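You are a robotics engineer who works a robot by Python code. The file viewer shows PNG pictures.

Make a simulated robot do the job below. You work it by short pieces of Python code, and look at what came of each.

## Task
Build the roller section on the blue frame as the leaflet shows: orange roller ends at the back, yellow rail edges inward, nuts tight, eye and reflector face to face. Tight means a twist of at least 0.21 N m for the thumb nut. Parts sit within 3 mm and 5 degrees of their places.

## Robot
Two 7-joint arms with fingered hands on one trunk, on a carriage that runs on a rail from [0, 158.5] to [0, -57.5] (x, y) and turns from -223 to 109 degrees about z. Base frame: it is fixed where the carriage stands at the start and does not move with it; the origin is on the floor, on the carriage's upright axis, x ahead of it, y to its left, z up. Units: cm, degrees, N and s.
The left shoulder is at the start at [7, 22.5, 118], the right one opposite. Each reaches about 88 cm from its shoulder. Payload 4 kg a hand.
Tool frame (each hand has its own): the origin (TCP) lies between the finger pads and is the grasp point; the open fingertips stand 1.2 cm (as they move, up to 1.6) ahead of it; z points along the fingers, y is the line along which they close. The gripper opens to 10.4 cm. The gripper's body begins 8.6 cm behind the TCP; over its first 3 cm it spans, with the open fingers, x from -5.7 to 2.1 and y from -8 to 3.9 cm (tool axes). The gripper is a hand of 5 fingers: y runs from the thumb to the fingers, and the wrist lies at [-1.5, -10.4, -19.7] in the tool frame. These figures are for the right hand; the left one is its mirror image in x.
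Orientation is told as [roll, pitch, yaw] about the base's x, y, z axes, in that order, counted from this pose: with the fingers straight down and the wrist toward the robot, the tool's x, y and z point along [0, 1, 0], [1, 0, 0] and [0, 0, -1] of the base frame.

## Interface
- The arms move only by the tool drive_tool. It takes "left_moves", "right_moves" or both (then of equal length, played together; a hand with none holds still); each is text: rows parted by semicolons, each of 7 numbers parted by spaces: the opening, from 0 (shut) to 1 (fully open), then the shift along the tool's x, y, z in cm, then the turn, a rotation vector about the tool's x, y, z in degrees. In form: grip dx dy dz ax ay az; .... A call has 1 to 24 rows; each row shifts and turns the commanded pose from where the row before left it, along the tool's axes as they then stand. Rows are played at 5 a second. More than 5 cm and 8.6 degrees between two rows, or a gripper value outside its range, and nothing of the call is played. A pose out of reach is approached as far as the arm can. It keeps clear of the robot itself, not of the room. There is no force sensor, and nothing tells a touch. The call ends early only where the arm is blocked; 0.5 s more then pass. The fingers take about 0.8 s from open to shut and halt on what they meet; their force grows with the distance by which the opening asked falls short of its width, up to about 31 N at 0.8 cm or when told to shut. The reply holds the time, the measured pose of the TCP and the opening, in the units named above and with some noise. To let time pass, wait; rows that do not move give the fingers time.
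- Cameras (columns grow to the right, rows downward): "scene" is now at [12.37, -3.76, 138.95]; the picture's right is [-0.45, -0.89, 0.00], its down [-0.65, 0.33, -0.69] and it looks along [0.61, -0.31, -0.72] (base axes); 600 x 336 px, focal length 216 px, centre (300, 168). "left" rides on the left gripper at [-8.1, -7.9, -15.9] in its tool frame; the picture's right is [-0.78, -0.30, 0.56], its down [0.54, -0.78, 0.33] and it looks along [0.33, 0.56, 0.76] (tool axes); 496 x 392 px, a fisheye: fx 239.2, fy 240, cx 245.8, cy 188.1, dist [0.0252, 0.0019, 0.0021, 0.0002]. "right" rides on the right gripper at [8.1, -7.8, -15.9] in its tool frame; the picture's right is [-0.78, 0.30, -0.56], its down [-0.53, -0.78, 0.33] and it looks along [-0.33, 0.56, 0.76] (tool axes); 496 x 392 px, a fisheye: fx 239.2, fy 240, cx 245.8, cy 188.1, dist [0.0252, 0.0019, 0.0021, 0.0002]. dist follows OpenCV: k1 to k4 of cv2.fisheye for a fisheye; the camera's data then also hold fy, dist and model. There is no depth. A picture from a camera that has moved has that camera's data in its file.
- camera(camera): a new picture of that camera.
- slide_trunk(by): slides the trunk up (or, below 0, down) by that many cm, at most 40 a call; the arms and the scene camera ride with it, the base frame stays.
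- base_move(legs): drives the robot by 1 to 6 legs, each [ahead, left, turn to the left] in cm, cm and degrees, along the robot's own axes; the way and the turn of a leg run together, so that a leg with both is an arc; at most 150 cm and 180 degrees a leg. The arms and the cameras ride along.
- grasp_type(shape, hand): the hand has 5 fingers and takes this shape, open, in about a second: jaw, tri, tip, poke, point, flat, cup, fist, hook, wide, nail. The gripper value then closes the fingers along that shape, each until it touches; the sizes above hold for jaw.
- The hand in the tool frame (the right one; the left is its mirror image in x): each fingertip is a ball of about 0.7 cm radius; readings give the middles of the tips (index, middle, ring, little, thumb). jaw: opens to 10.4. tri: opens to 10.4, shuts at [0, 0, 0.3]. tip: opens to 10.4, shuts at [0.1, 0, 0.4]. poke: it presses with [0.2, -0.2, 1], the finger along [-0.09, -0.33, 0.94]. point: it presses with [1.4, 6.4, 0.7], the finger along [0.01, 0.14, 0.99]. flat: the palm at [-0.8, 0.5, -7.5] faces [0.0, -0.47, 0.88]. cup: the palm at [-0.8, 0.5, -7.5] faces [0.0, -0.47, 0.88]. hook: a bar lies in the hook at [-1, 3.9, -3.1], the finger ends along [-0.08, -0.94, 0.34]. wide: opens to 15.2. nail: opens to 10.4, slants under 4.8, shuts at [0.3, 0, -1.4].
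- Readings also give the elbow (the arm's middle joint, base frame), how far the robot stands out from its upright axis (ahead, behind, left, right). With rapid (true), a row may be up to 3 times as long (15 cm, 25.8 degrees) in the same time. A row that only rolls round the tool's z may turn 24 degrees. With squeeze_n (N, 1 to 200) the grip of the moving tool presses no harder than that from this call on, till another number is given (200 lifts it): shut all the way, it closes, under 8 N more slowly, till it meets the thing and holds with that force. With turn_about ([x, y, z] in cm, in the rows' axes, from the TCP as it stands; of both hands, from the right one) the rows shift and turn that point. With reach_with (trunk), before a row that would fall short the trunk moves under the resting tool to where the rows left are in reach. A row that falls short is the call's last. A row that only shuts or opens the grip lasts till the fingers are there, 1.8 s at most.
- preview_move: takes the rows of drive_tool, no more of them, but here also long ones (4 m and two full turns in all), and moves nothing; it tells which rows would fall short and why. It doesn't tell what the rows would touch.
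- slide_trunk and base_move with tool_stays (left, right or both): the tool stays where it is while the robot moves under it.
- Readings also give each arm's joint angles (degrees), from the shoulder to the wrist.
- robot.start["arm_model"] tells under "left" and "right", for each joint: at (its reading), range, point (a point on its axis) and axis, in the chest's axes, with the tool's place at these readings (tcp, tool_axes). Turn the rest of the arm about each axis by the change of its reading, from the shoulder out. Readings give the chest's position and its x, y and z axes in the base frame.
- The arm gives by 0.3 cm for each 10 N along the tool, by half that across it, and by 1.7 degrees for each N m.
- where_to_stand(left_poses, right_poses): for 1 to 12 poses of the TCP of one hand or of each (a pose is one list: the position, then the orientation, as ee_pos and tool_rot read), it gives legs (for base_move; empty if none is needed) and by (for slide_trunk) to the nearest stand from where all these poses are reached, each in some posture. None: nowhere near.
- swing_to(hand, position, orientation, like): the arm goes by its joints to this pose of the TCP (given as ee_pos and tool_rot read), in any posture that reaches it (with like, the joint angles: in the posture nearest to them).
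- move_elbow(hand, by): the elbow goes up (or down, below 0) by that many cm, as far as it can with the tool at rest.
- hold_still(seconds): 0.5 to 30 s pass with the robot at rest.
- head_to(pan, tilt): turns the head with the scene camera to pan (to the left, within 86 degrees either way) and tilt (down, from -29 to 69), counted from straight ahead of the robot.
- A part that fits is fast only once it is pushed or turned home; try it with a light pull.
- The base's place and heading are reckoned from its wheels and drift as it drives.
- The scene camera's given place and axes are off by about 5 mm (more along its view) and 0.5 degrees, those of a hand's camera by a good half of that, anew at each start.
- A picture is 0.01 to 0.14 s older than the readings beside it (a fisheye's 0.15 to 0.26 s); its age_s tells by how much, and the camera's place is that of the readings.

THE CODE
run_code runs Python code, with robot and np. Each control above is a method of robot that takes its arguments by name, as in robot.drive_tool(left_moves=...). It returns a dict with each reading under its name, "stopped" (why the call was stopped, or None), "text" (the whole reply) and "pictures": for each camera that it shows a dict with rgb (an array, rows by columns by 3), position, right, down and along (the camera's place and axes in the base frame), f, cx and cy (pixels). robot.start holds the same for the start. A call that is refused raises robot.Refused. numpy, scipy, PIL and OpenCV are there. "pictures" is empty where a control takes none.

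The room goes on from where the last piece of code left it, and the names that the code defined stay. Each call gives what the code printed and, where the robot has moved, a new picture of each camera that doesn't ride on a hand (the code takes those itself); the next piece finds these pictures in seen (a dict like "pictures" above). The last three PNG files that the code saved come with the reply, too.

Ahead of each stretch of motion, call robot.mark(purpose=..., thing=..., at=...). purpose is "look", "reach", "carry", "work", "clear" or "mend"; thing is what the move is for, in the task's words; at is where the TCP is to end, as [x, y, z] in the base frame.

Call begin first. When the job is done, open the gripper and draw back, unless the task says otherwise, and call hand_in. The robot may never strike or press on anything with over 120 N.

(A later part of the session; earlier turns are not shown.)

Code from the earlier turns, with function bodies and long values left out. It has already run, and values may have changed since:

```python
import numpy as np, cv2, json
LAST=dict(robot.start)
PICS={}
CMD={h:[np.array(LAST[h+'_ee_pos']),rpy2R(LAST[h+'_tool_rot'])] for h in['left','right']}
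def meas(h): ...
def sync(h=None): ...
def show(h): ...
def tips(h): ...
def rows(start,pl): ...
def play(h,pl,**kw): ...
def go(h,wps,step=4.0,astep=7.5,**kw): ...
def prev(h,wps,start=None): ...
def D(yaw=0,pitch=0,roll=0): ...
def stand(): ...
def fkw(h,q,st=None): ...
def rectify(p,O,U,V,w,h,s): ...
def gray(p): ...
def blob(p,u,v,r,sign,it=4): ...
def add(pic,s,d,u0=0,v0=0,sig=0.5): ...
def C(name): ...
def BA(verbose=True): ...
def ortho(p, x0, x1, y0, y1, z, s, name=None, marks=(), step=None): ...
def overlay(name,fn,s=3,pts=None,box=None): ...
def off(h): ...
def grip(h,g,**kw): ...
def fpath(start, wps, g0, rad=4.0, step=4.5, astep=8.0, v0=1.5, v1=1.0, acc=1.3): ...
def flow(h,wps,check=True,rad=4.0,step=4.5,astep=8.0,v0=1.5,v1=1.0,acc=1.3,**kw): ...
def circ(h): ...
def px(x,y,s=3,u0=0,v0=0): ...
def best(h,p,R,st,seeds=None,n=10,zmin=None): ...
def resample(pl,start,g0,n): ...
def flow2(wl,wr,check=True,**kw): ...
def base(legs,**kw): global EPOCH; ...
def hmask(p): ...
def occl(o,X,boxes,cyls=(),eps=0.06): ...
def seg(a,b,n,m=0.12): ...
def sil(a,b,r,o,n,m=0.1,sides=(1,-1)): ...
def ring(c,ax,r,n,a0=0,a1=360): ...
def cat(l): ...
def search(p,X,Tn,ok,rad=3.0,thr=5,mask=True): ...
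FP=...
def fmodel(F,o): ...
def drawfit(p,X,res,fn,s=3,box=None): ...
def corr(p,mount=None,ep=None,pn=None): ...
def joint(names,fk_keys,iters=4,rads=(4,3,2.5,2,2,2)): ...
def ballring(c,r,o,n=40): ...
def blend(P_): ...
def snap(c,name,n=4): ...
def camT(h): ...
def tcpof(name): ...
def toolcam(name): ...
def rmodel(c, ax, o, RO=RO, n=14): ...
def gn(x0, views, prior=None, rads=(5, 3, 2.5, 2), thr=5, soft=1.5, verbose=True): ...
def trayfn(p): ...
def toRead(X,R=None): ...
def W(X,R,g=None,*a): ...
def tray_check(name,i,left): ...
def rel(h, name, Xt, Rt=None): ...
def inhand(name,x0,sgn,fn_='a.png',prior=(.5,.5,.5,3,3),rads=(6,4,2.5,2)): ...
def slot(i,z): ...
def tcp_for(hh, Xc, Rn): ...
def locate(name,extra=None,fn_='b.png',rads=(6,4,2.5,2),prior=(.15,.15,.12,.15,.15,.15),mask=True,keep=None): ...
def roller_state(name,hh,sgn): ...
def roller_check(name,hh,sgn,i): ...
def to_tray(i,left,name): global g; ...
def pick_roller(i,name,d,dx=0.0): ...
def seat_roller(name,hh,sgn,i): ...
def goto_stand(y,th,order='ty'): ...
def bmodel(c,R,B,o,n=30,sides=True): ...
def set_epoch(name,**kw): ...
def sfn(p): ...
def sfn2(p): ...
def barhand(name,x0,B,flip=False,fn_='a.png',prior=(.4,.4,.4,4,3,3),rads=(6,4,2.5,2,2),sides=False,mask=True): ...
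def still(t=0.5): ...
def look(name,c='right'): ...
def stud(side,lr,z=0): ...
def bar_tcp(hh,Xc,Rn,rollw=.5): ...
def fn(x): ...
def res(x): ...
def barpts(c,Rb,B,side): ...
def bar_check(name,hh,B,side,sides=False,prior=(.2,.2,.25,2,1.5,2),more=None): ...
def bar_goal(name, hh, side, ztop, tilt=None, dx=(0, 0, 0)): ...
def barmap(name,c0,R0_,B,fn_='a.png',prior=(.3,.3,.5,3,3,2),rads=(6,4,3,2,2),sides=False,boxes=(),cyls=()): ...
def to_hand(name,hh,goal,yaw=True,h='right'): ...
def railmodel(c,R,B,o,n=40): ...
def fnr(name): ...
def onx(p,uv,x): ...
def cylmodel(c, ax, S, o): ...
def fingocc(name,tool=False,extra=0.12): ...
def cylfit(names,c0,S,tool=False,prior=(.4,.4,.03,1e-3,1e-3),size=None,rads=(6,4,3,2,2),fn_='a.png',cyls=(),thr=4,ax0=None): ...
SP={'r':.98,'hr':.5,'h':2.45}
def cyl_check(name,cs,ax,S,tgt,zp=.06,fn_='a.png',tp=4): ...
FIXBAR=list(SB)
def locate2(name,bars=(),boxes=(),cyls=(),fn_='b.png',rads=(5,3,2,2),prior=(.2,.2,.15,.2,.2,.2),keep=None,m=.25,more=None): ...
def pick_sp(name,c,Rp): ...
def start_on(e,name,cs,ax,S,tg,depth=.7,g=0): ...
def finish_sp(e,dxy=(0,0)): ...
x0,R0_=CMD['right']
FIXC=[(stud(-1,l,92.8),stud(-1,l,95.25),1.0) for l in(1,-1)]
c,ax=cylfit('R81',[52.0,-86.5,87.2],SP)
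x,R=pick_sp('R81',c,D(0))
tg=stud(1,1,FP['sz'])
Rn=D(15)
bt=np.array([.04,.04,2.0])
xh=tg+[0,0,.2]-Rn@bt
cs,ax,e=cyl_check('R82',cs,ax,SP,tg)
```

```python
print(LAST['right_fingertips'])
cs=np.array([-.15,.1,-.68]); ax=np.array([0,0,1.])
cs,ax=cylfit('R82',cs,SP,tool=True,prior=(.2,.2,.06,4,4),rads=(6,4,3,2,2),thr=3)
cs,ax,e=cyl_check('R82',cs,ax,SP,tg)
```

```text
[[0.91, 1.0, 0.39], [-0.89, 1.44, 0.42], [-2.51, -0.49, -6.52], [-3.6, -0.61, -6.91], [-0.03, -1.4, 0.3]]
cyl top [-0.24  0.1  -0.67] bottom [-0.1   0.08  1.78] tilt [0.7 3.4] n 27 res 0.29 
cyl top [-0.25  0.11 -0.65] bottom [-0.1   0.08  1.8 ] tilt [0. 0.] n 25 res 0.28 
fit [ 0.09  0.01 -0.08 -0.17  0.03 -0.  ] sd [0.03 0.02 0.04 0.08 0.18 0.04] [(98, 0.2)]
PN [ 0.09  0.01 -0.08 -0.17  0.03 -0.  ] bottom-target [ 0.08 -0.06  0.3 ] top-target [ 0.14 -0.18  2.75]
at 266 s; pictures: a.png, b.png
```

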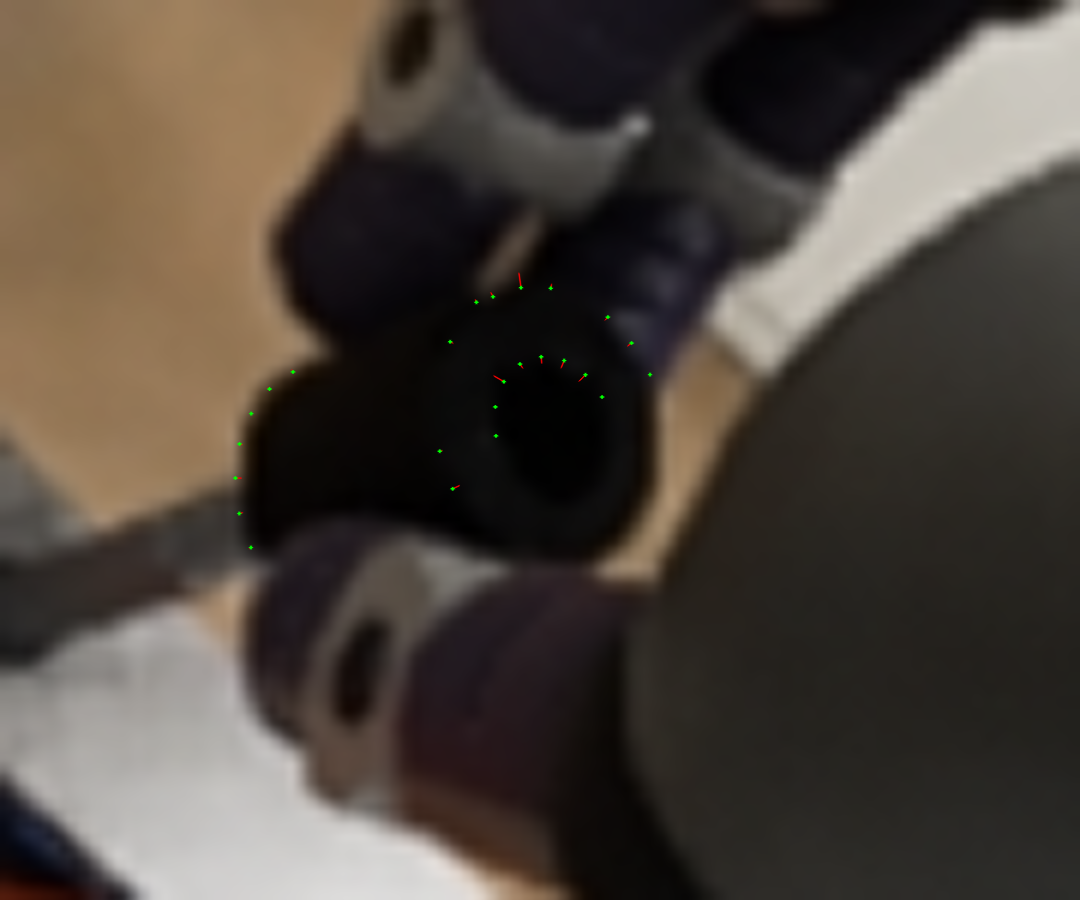

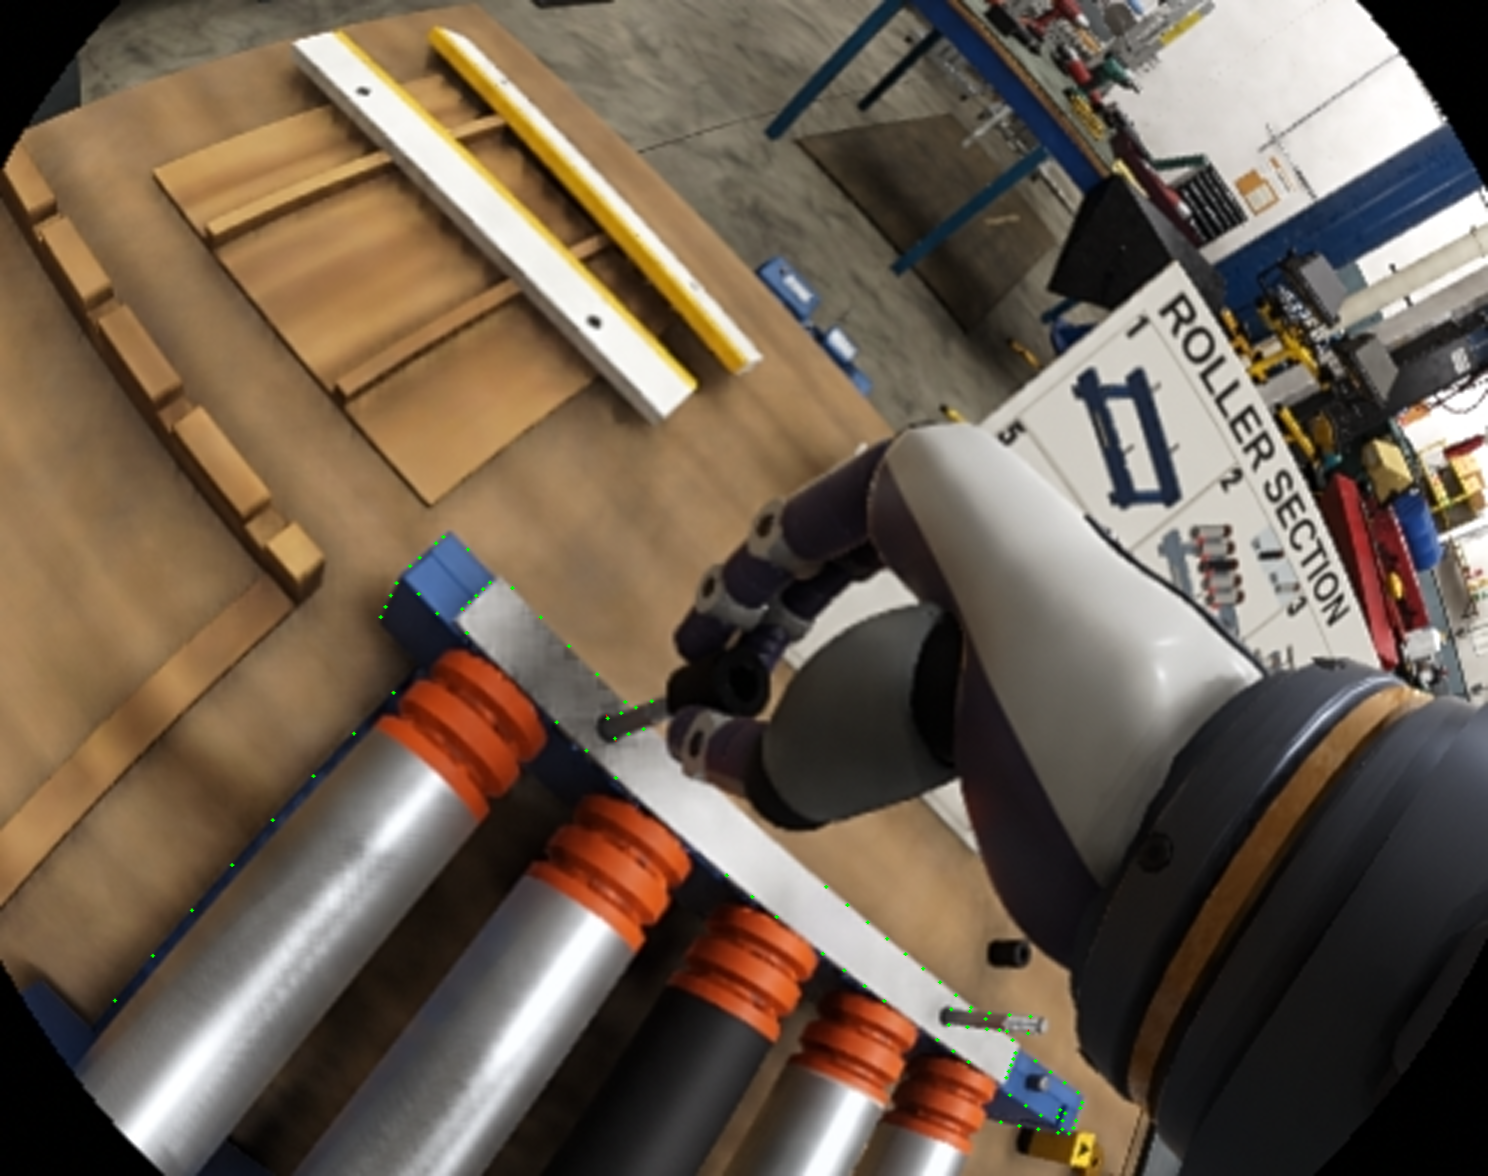

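```python
def fingocc(name,tool=False,extra=0.05):
    tp=np.array(PICS[name]['read']['right_fingertips']); cy=[]
    th=tp[4]; cy+=[(th+[0,.3,.55],th+[0,-1,-1.2],.72+extra),(th+[0,.6,.2],th+[0,-1,-.4],.5+extra),(th+[0,-.9,-.8],th+[-.2,-1.7,-3.5],.85+extra),(th+[-.3,-1.7,-3.4],th+[-.8,-1.6,-8],1.55+extra)]
    for i in(0,1): cy.append((tp[i]+[0,-.4,.4],tp[i]+[0,1.1,-1.1],.62))
    if tool: return cy
    t,R=tcpof(name); return [(t+R@a,t+R@b,r) for a,b,r in cy]
cs,ax,e=cyl_check('R82',cs,ax,SP,tg,fn_='c.png')
cs2,ax2,e=start_on(e+[0,-.03,0],'R83',cs,ax,SP,tg)
```

```text
cyl top [-0.26  0.16 -0.59] bottom [-0.11  0.11  1.85] tilt [0.4 0.1] n 43 res 0.32 
fit [ 0.1   0.01 -0.07 -0.18  0.07 -0.01] sd [0.03 0.02 0.04 0.08 0.17 0.04] [(98, 0.19)]
PN [ 0.1   0.01 -0.07 -0.18  0.07 -0.01] bottom-target [ 0.12 -0.06  0.24] top-target [ 0.2  -0.18  2.69]
right t 267.9 pos [ 72.27 -37.02  99.76] rot [-0.1, -0.3, 15.2] gap 1.06 | meas-cmd [-0.02  0.    0.15] [-0.02 -0.32  0.23] 
   q [92.2, 3.5, -91.6, 55.0, 68.3, -61.0, 42.8] elbow [41.12, -65.1, 119.38] chest [0.03, -42.53, 118.17]
(array([-0.27,  0.08]), np.float64(1.5))
cyl top [-0.38  0.26 -0.39] bottom [-0.19  0.23  2.05] tilt [-0.4  0.8] n 43 res 0.26 
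fit [ 0.03  0.04 -0.09 -0.06 -0.04 -0.  ] sd [0.03 0.02 0.04 0.08 0.18 0.04] [(95, 0.15)]
PN [ 0.03  0.04 -0.09 -0.06 -0.04 -0.  ] bottom-target [ 0.18 -0.07 -0.73] top-target [ 0.24 -0.24  1.71]
at 268 s; pictures: scene, c.png, a.png, b.png
```

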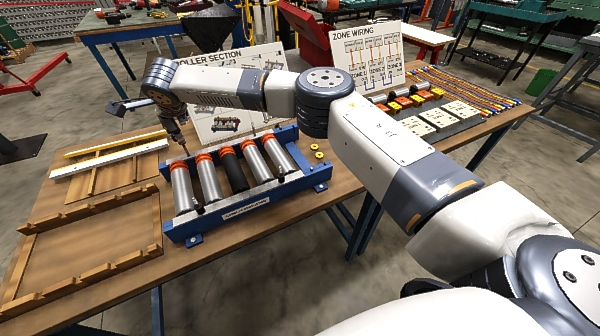

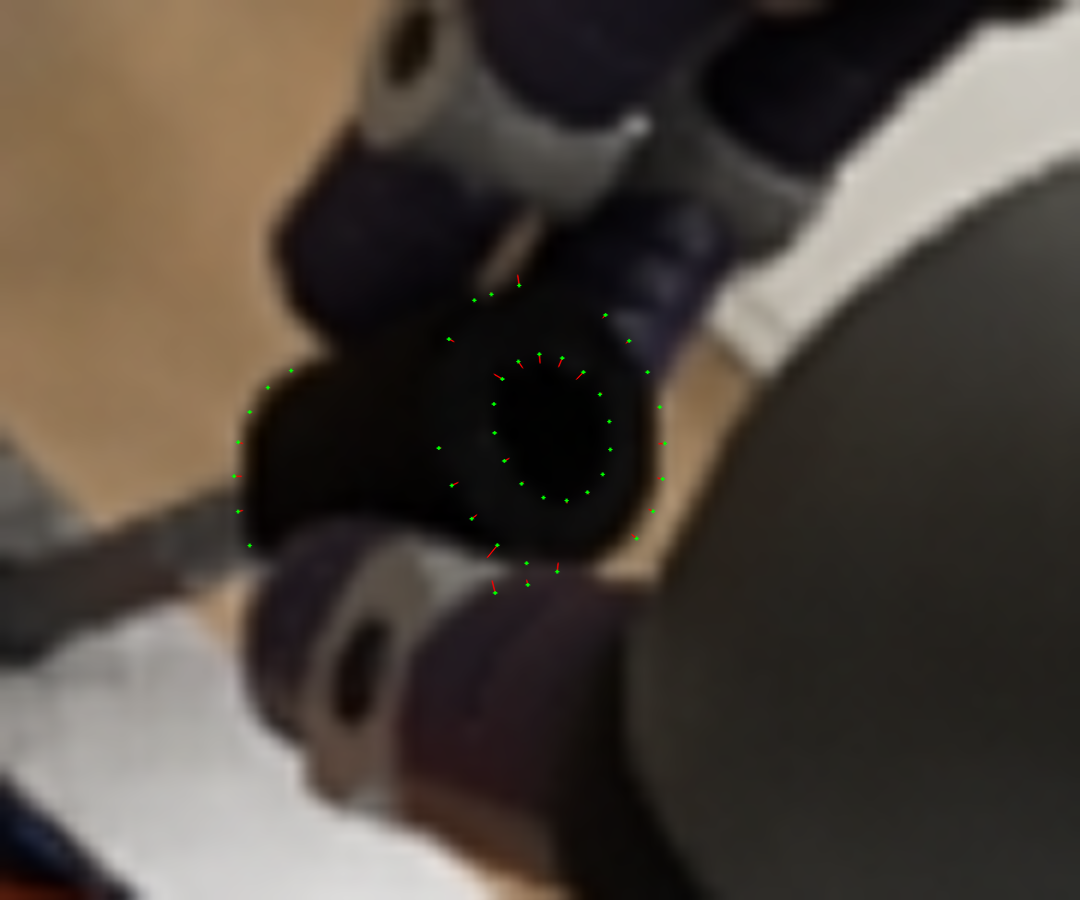

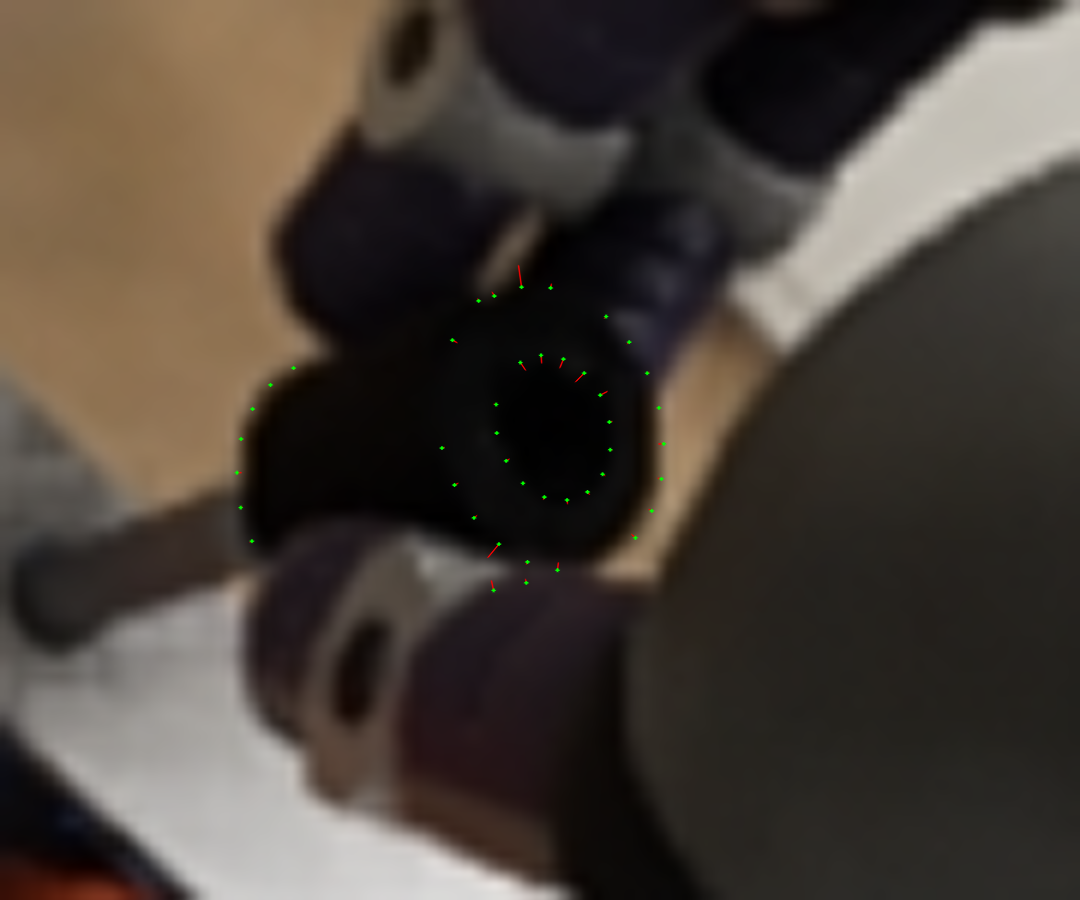

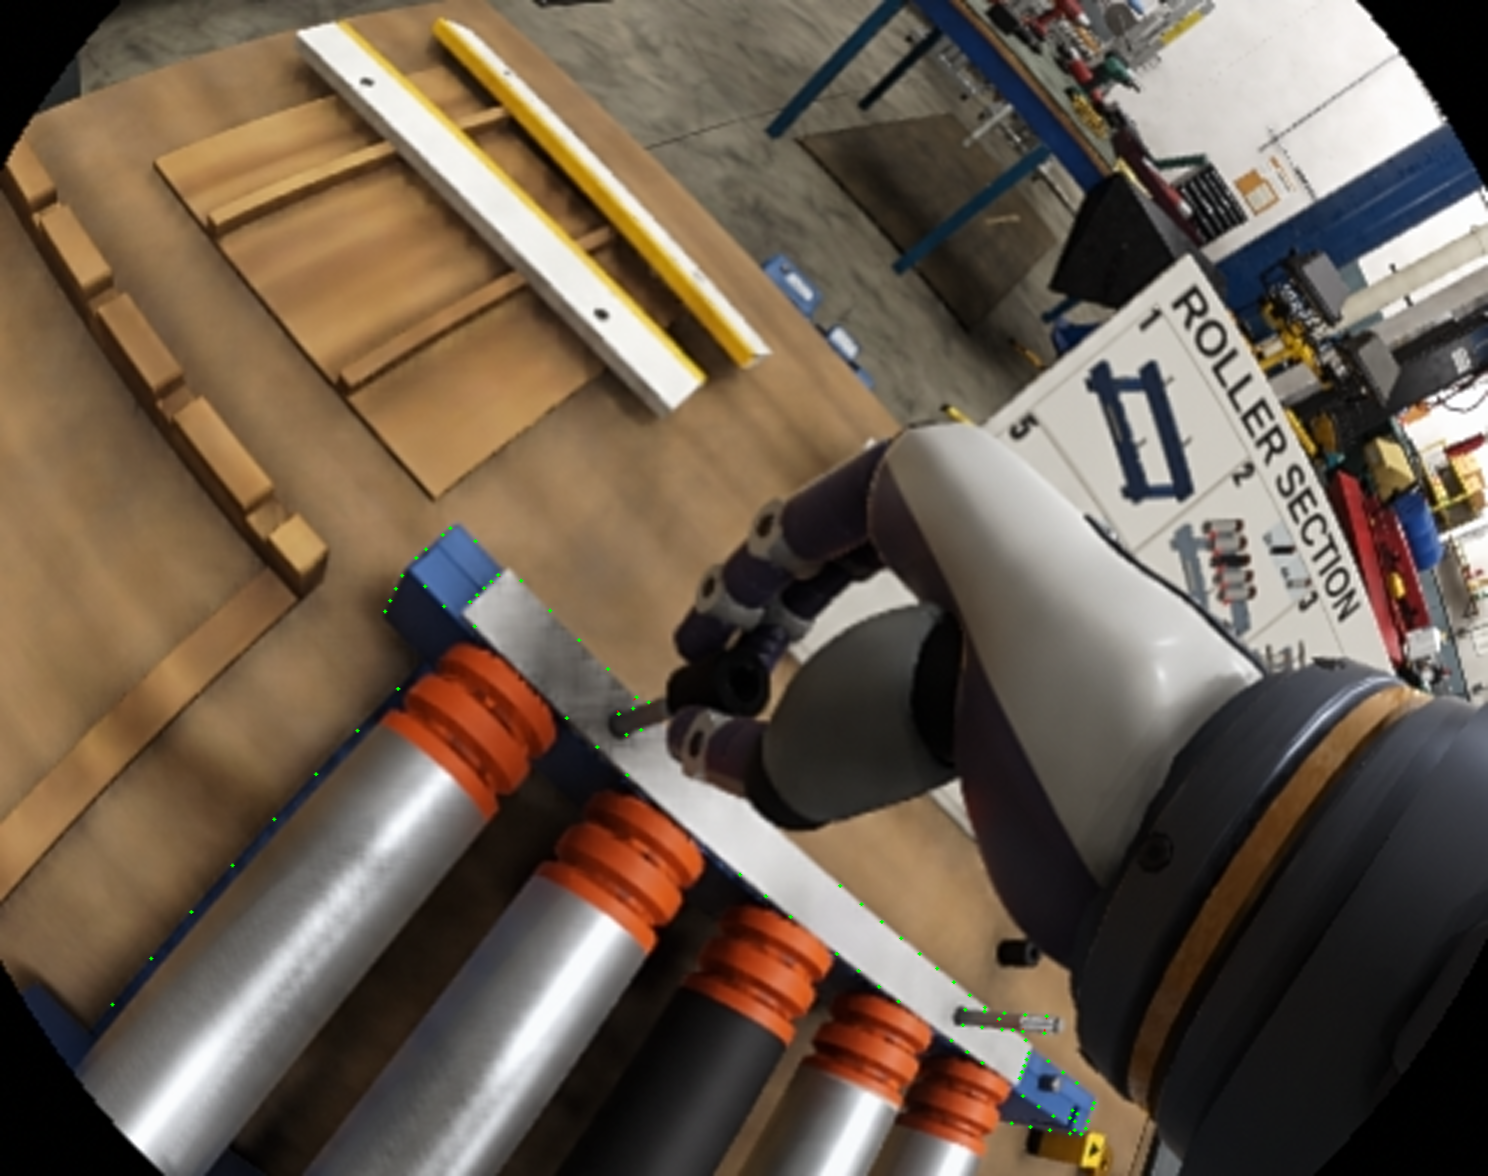

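```python
c4,_=cylfit(['R83','R82'],[81.4,-69.5,87.2],SP,fn_='c.png',prior=(.6,.6,.03,1e-3,1e-3))
finish_sp(np.array([0,0,-.47]),(-.04,.04))
x0,R0_=CMD['right']
robot.mark(purpose='reach',thing='spacer',at=[round(float(c4[0]),1),round(float(c4[1]),1),86.7])
Rp=D(-8)
flow('right',[(x0+[0,0,7.2],R0_,0.31,2),W([c4[0]-1.5,c4[1]+1,101],Rp,0.31,6),W([c4[0]-.1,c4[1],93],Rp,0.31,2),W([c4[0],c4[1],89.3],Rp,0.31)],v0=1.0,v1=.7,acc=1.0)
look('R84'); show('right')
FIXC=[(stud(s,l,92.8),stud(s,l,95.25),1.0) for s,l in((-1,1),(-1,-1),(1,1))]
locate2('R84',FIXBAR,(),FIXC,fn_='b.png')
c,ax=cylfit('R84',c4,SP)
```

```text
cyl top [ 81.72 -70.29  87.19] bottom [ 81.72 -70.29  84.74] tilt [-0. -0.] n 65 res 0.67 
right t 269.8 pos [ 72.18 -36.98  95.01] rot [-0.1, -0.2, 15.2] gap 1.03 | meas-cmd [-0.07  0.    0.28] [-0.04 -0.22  0.23] 
   q [87.8, 3.5, -92.8, 54.9, 64.6, -57.7, 44.7] elbow [41.28, -64.89, 116.49] chest [0.04, -42.54, 118.17]
right t 275.2 pos [ 81.93 -70.2   89.57] rot [-0.2, 0.0, -8.0] gap 3.03 | meas-cmd [0.18 0.09 0.27] [-0.2   0.03  0.03] 
   q [81.0, 18.3, -85.5, 28.2, 69.8, -48.7, 24.4] elbow [39.49, -73.72, 113.13] chest [-0.0, -42.51, 118.26]
fit [-0.04 -0.05 -0.03  0.    0.11 -0.09] sd [0.01 0.02 0.04 0.16 0.18 0.07] [(44, 0.23)]
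cyl top [ 81.72 -70.26  87.19] bottom [ 81.72 -70.26  84.74] tilt [0. 0.] n 56 res 0.18
at 275 s; pictures: scene, c.png, b.png, a.png
```

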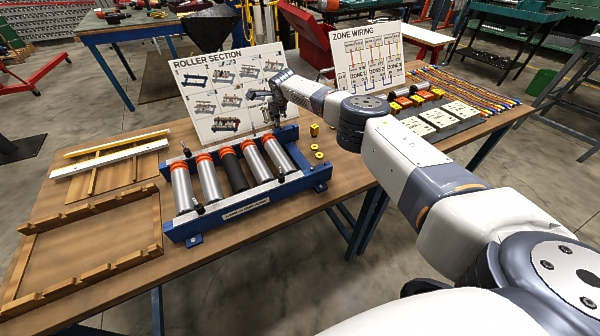

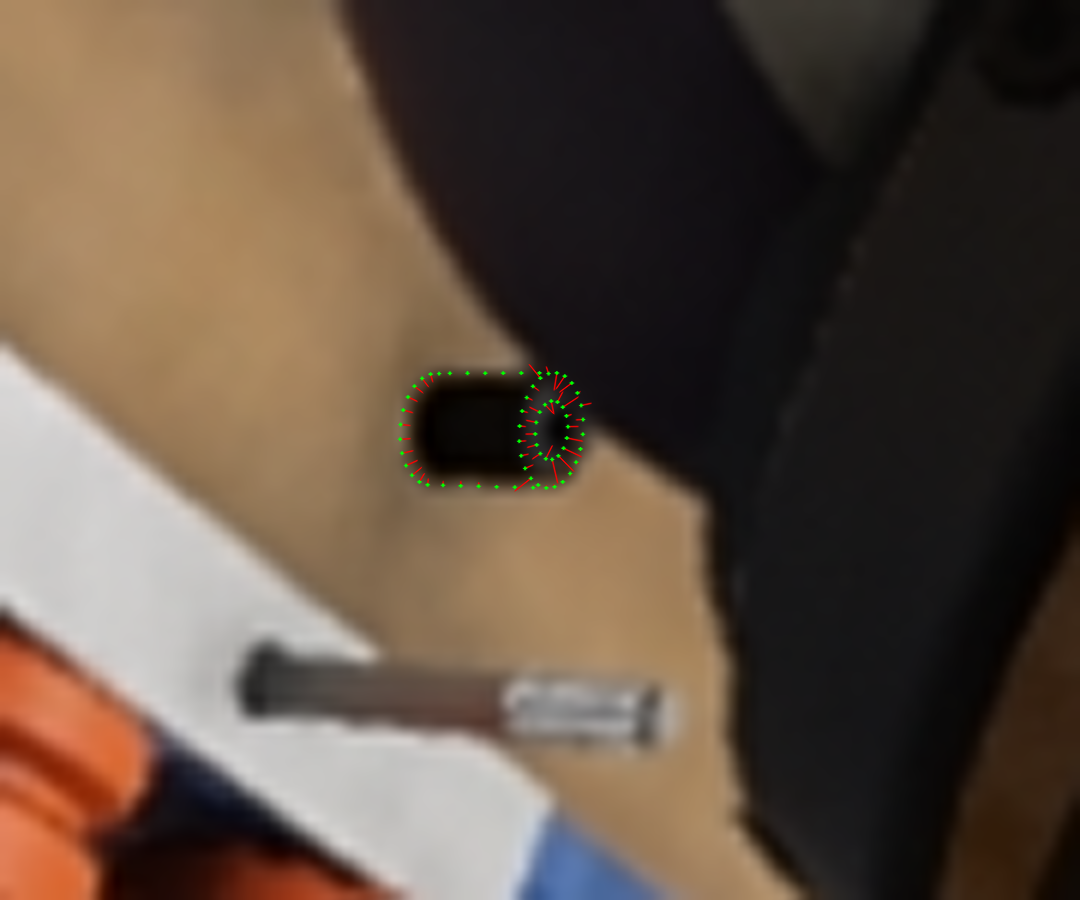

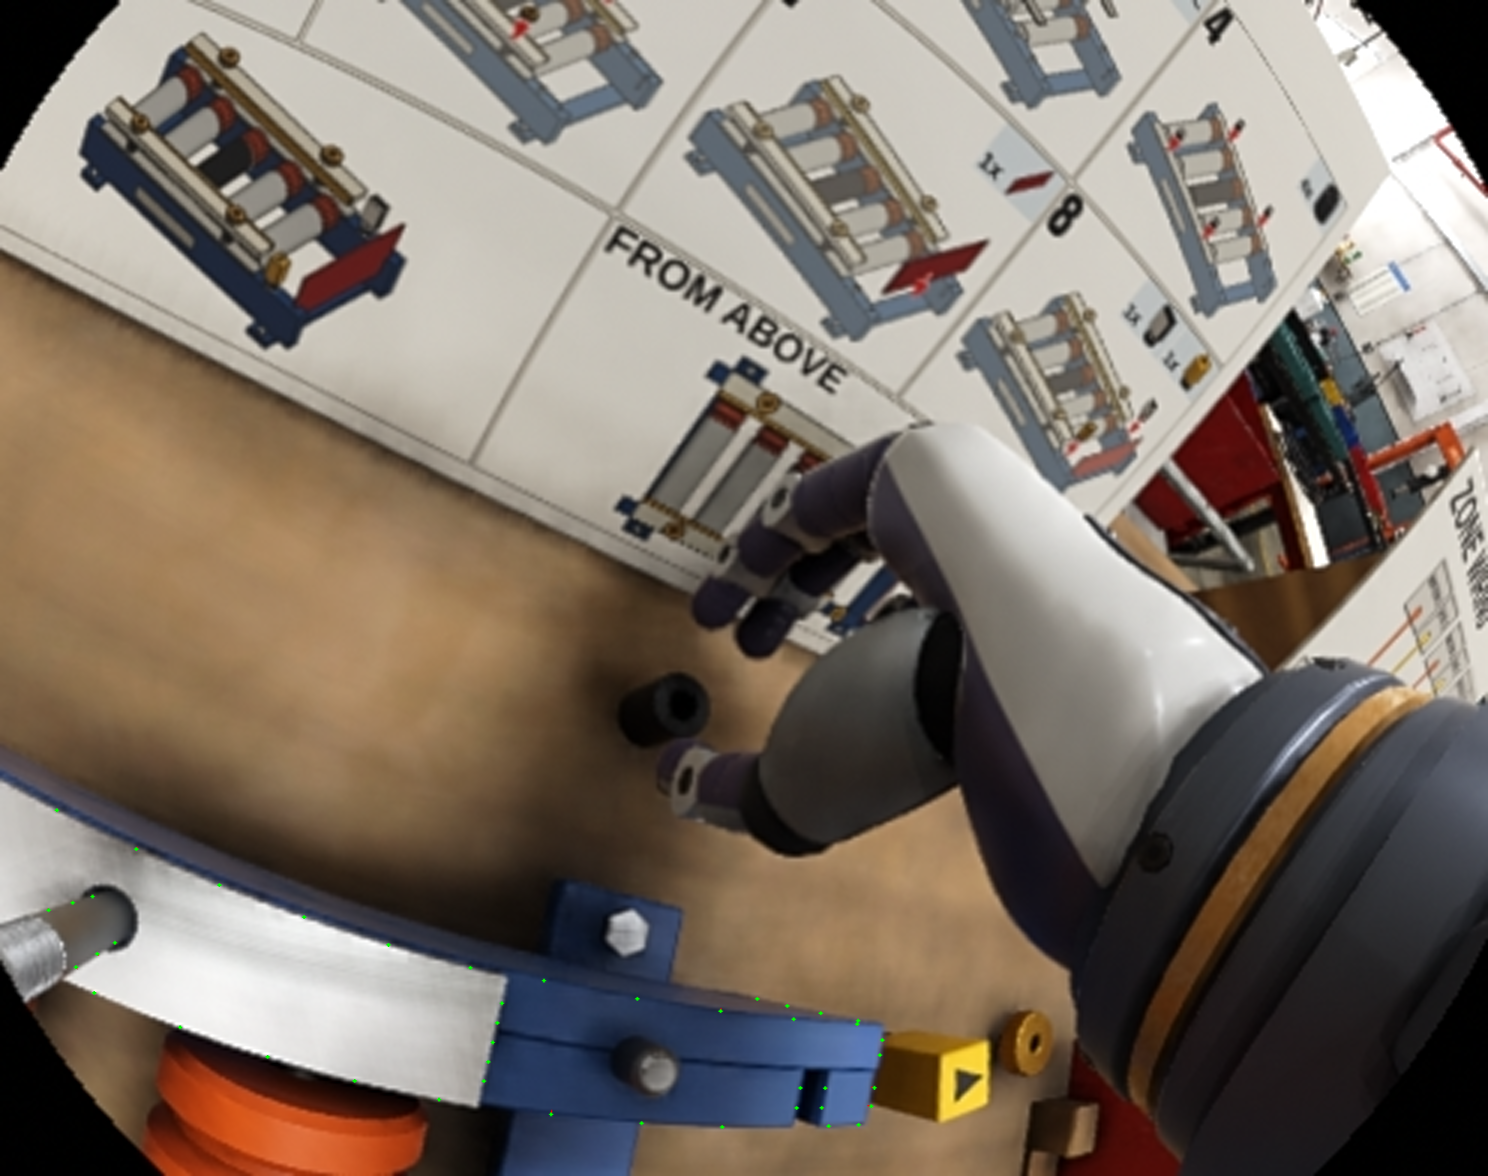

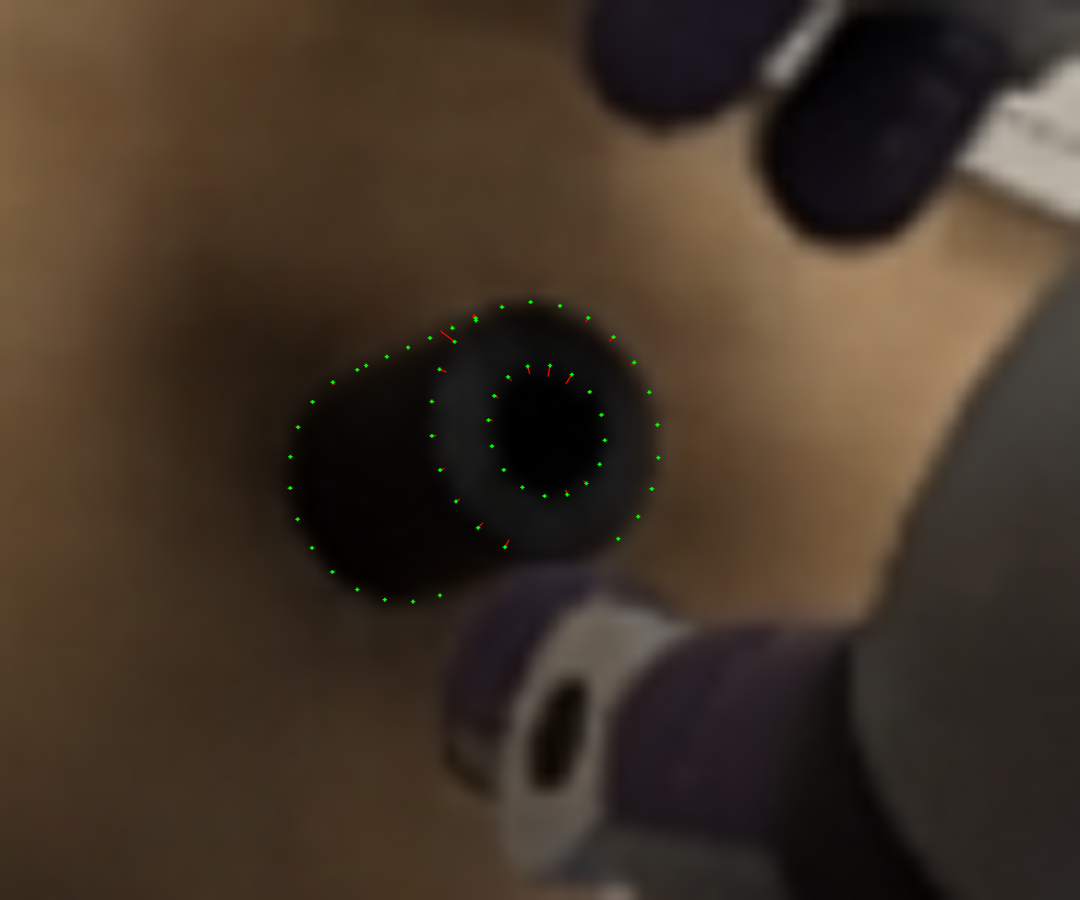

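```python
x,R=pick_sp('R84',c,Rp)
zt=tcpof('R84')[0][2]-PICS['R84']['read']['right_ee_pos'][2]+meas('right')[0][2]-87.19; print('top z in tool',zt)
tg=stud(1,-1,FP['sz']); Rn=D(0); cc=circ('right')[0]; cs=np.array([cc[0]+.03,cc[1]+.12,zt]); ax=np.array([0,0,1.]); bt=cs+[0,0,2.45]
robot.mark(purpose='carry',thing='spacer',at=[72.4,-58.6,95.0])
xh=tg+[0,0,.3]-Rn@bt
flow('right',[(x+[-.1,0,4],R,0,2),W([80,-69,101.5],D(-5),0,5),W(xh+[1,-1.2,1.8],Rn,0,1.5),W(xh,Rn,0)],step=3.5,v0=.7,v1=.4,acc=.9)
look('R85'); show('right'); print(circ('right'))
cc=circ('right')[0]; cs=np.array([cc[0]+.03,cc[1]+.1,zt])
cs,ax=cylfit('R85',cs,SP,tool=True,prior=(.2,.2,.03,4,4),rads=(6,4,3,2,2),thr=3)
cs,ax,e=cyl_check('R85',cs,ax,SP,tg,zp=.02)
```

```text
(array([ 0.16, -0.06]), np.float64(1.53)) 1.11 [ 81.59 -70.3   86.71]
top z in tool -0.5386828367299898
right t 281.1 pos [ 72.26 -58.65 100.65] rot [0.2, 0.0, 0.1] gap 1.05 | meas-cmd [-0.1   0.18  0.09] [0.2  0.   0.13] 
   q [92.8, 31.0, -90.7, 74.0, 65.3, -65.1, 49.0] elbow [37.28, -80.5, 119.81] chest [-0.01, -42.53, 118.26]
(array([0.04, 0.03]), np.float64(1.52))
cyl top [ 0.02  0.19 -0.53] bottom [0.04 0.14 1.92] tilt [1.2 0.5] n 53 res 0.23 
cyl top [ 0.02  0.19 -0.53] bottom [0.03 0.14 1.92] tilt [-0.1 -0.3] n 51 res 0.23 
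fit [-0.01  0.05  0.04 -0.03  0.01  0.02] sd [0.02 0.04 0.03 0.1  0.15 0.05] [(71, 0.1)]
PN [-0.01  0.05  0.04 -0.03  0.01  0.02] bottom-target [0.04 0.1  0.45] top-target [0.09 0.08 2.9 ]
at 281 s; pictures: scene, a.png, b.png
```

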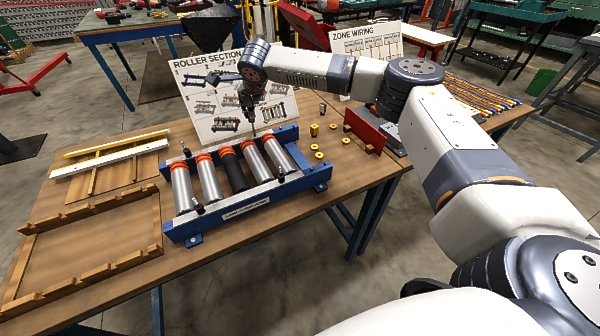

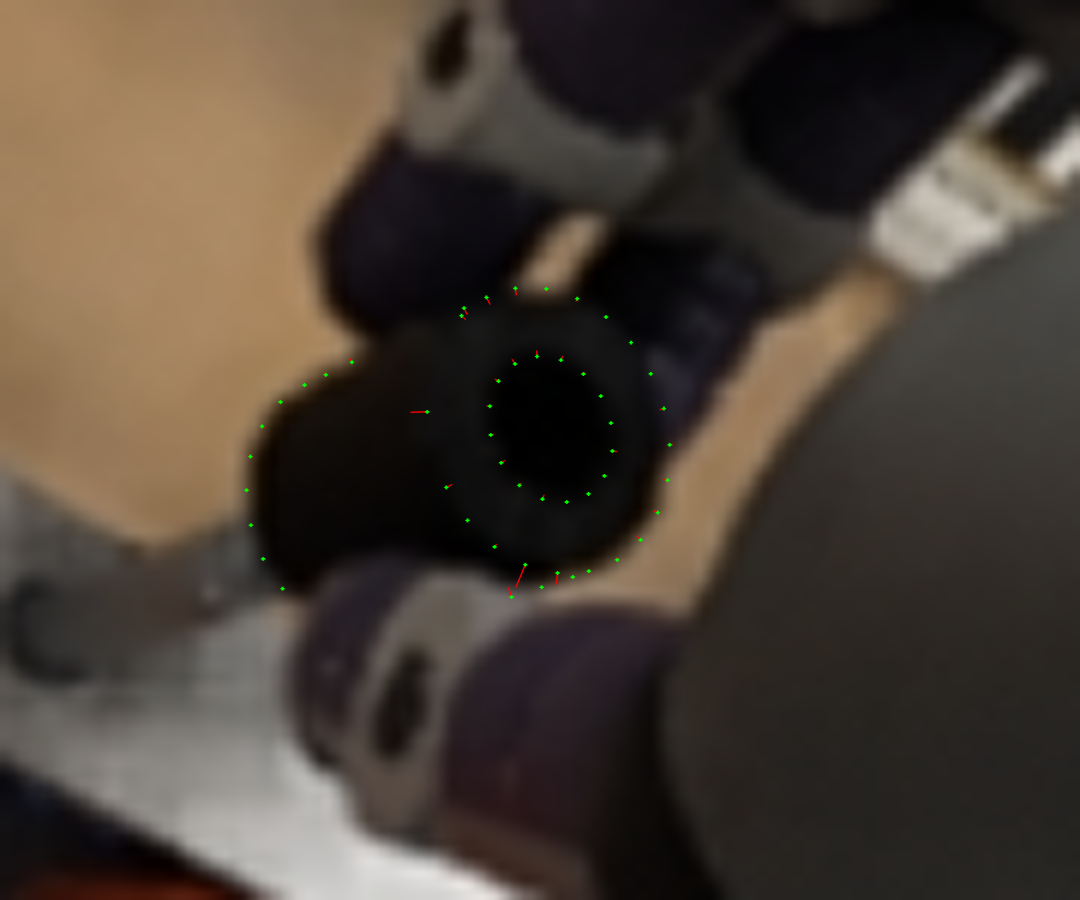

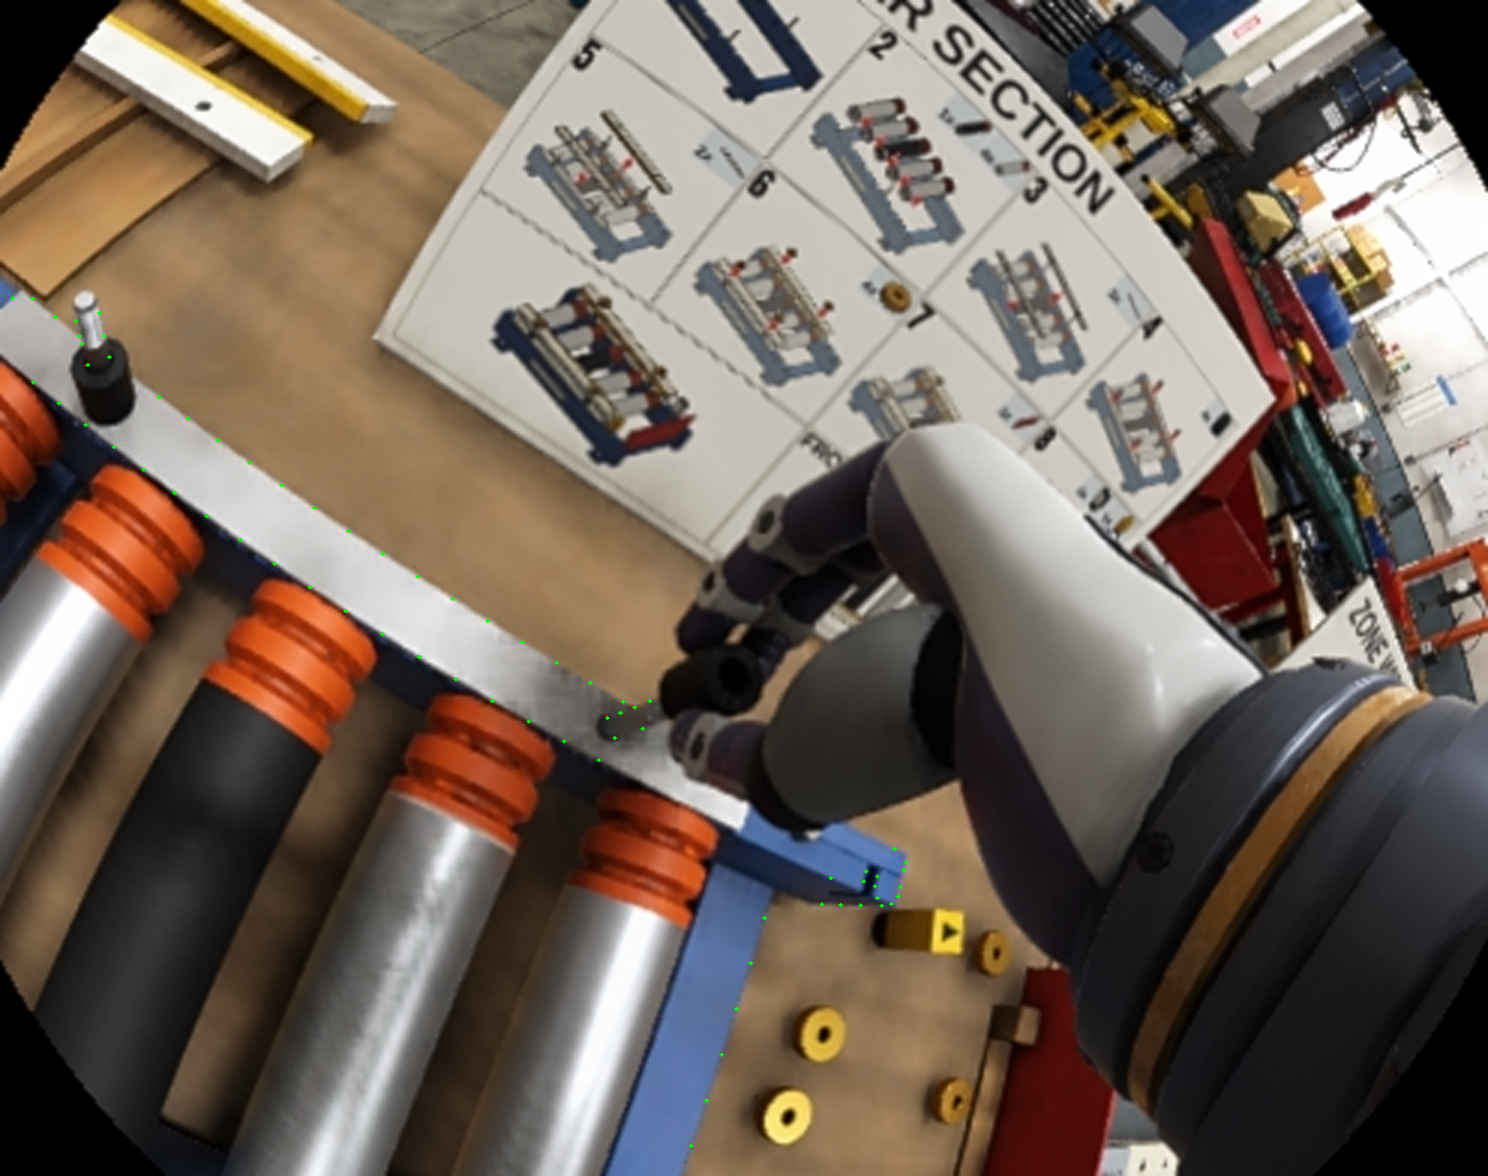

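```python
def start_on(e,name,cs,ax,S,tg,depth=.7,g=0):
    x0,R0_=CMD['right']
    flow('right',[(x0+[-e[0],-e[1],-e[2]*.5],R0_,g,.1),(x0+[-e[0],-e[1],-e[2]-depth],R0_,g)],step=.3,v0=.15,v1=.2,acc=.1)
    look(name); show('right'); print(circ('right'))
    return cyl_check(name,cs,ax,S,tg,zp=.02)
cs2,ax2,e=start_on(e,'R86',cs,ax,SP,tg)
```

```text
right t 283.0 pos [ 72.27 -58.78  99.81] rot [0.2, 0.0, 0.1] gap 1.1 | meas-cmd [-0.05  0.14  0.4 ] [0.2  0.   0.13] 
   q [91.8, 31.4, -90.8, 74.4, 64.5, -64.3, 49.3] elbow [37.41, -80.81, 119.09] chest [-0.0, -42.52, 118.26]
(array([0.04, 0.07]), np.float64(1.49))
cyl top [ 0.04  0.23 -0.52] bottom [0.05 0.16 1.93] tilt [0.4 0.1] n 53 res 0.23 
fit [-0.01 -0.09 -0.09 -0.06  0.02  0.  ] sd [0.02 0.03 0.03 0.11 0.15 0.05] [(69, 0.1)]
PN [-0.01 -0.09 -0.09 -0.06  0.02  0.  ] bottom-target [ 0.01 -0.14 -0.54] top-target [ 0.07 -0.16  1.91]
at 283 s; pictures: scene, a.png, b.png
```

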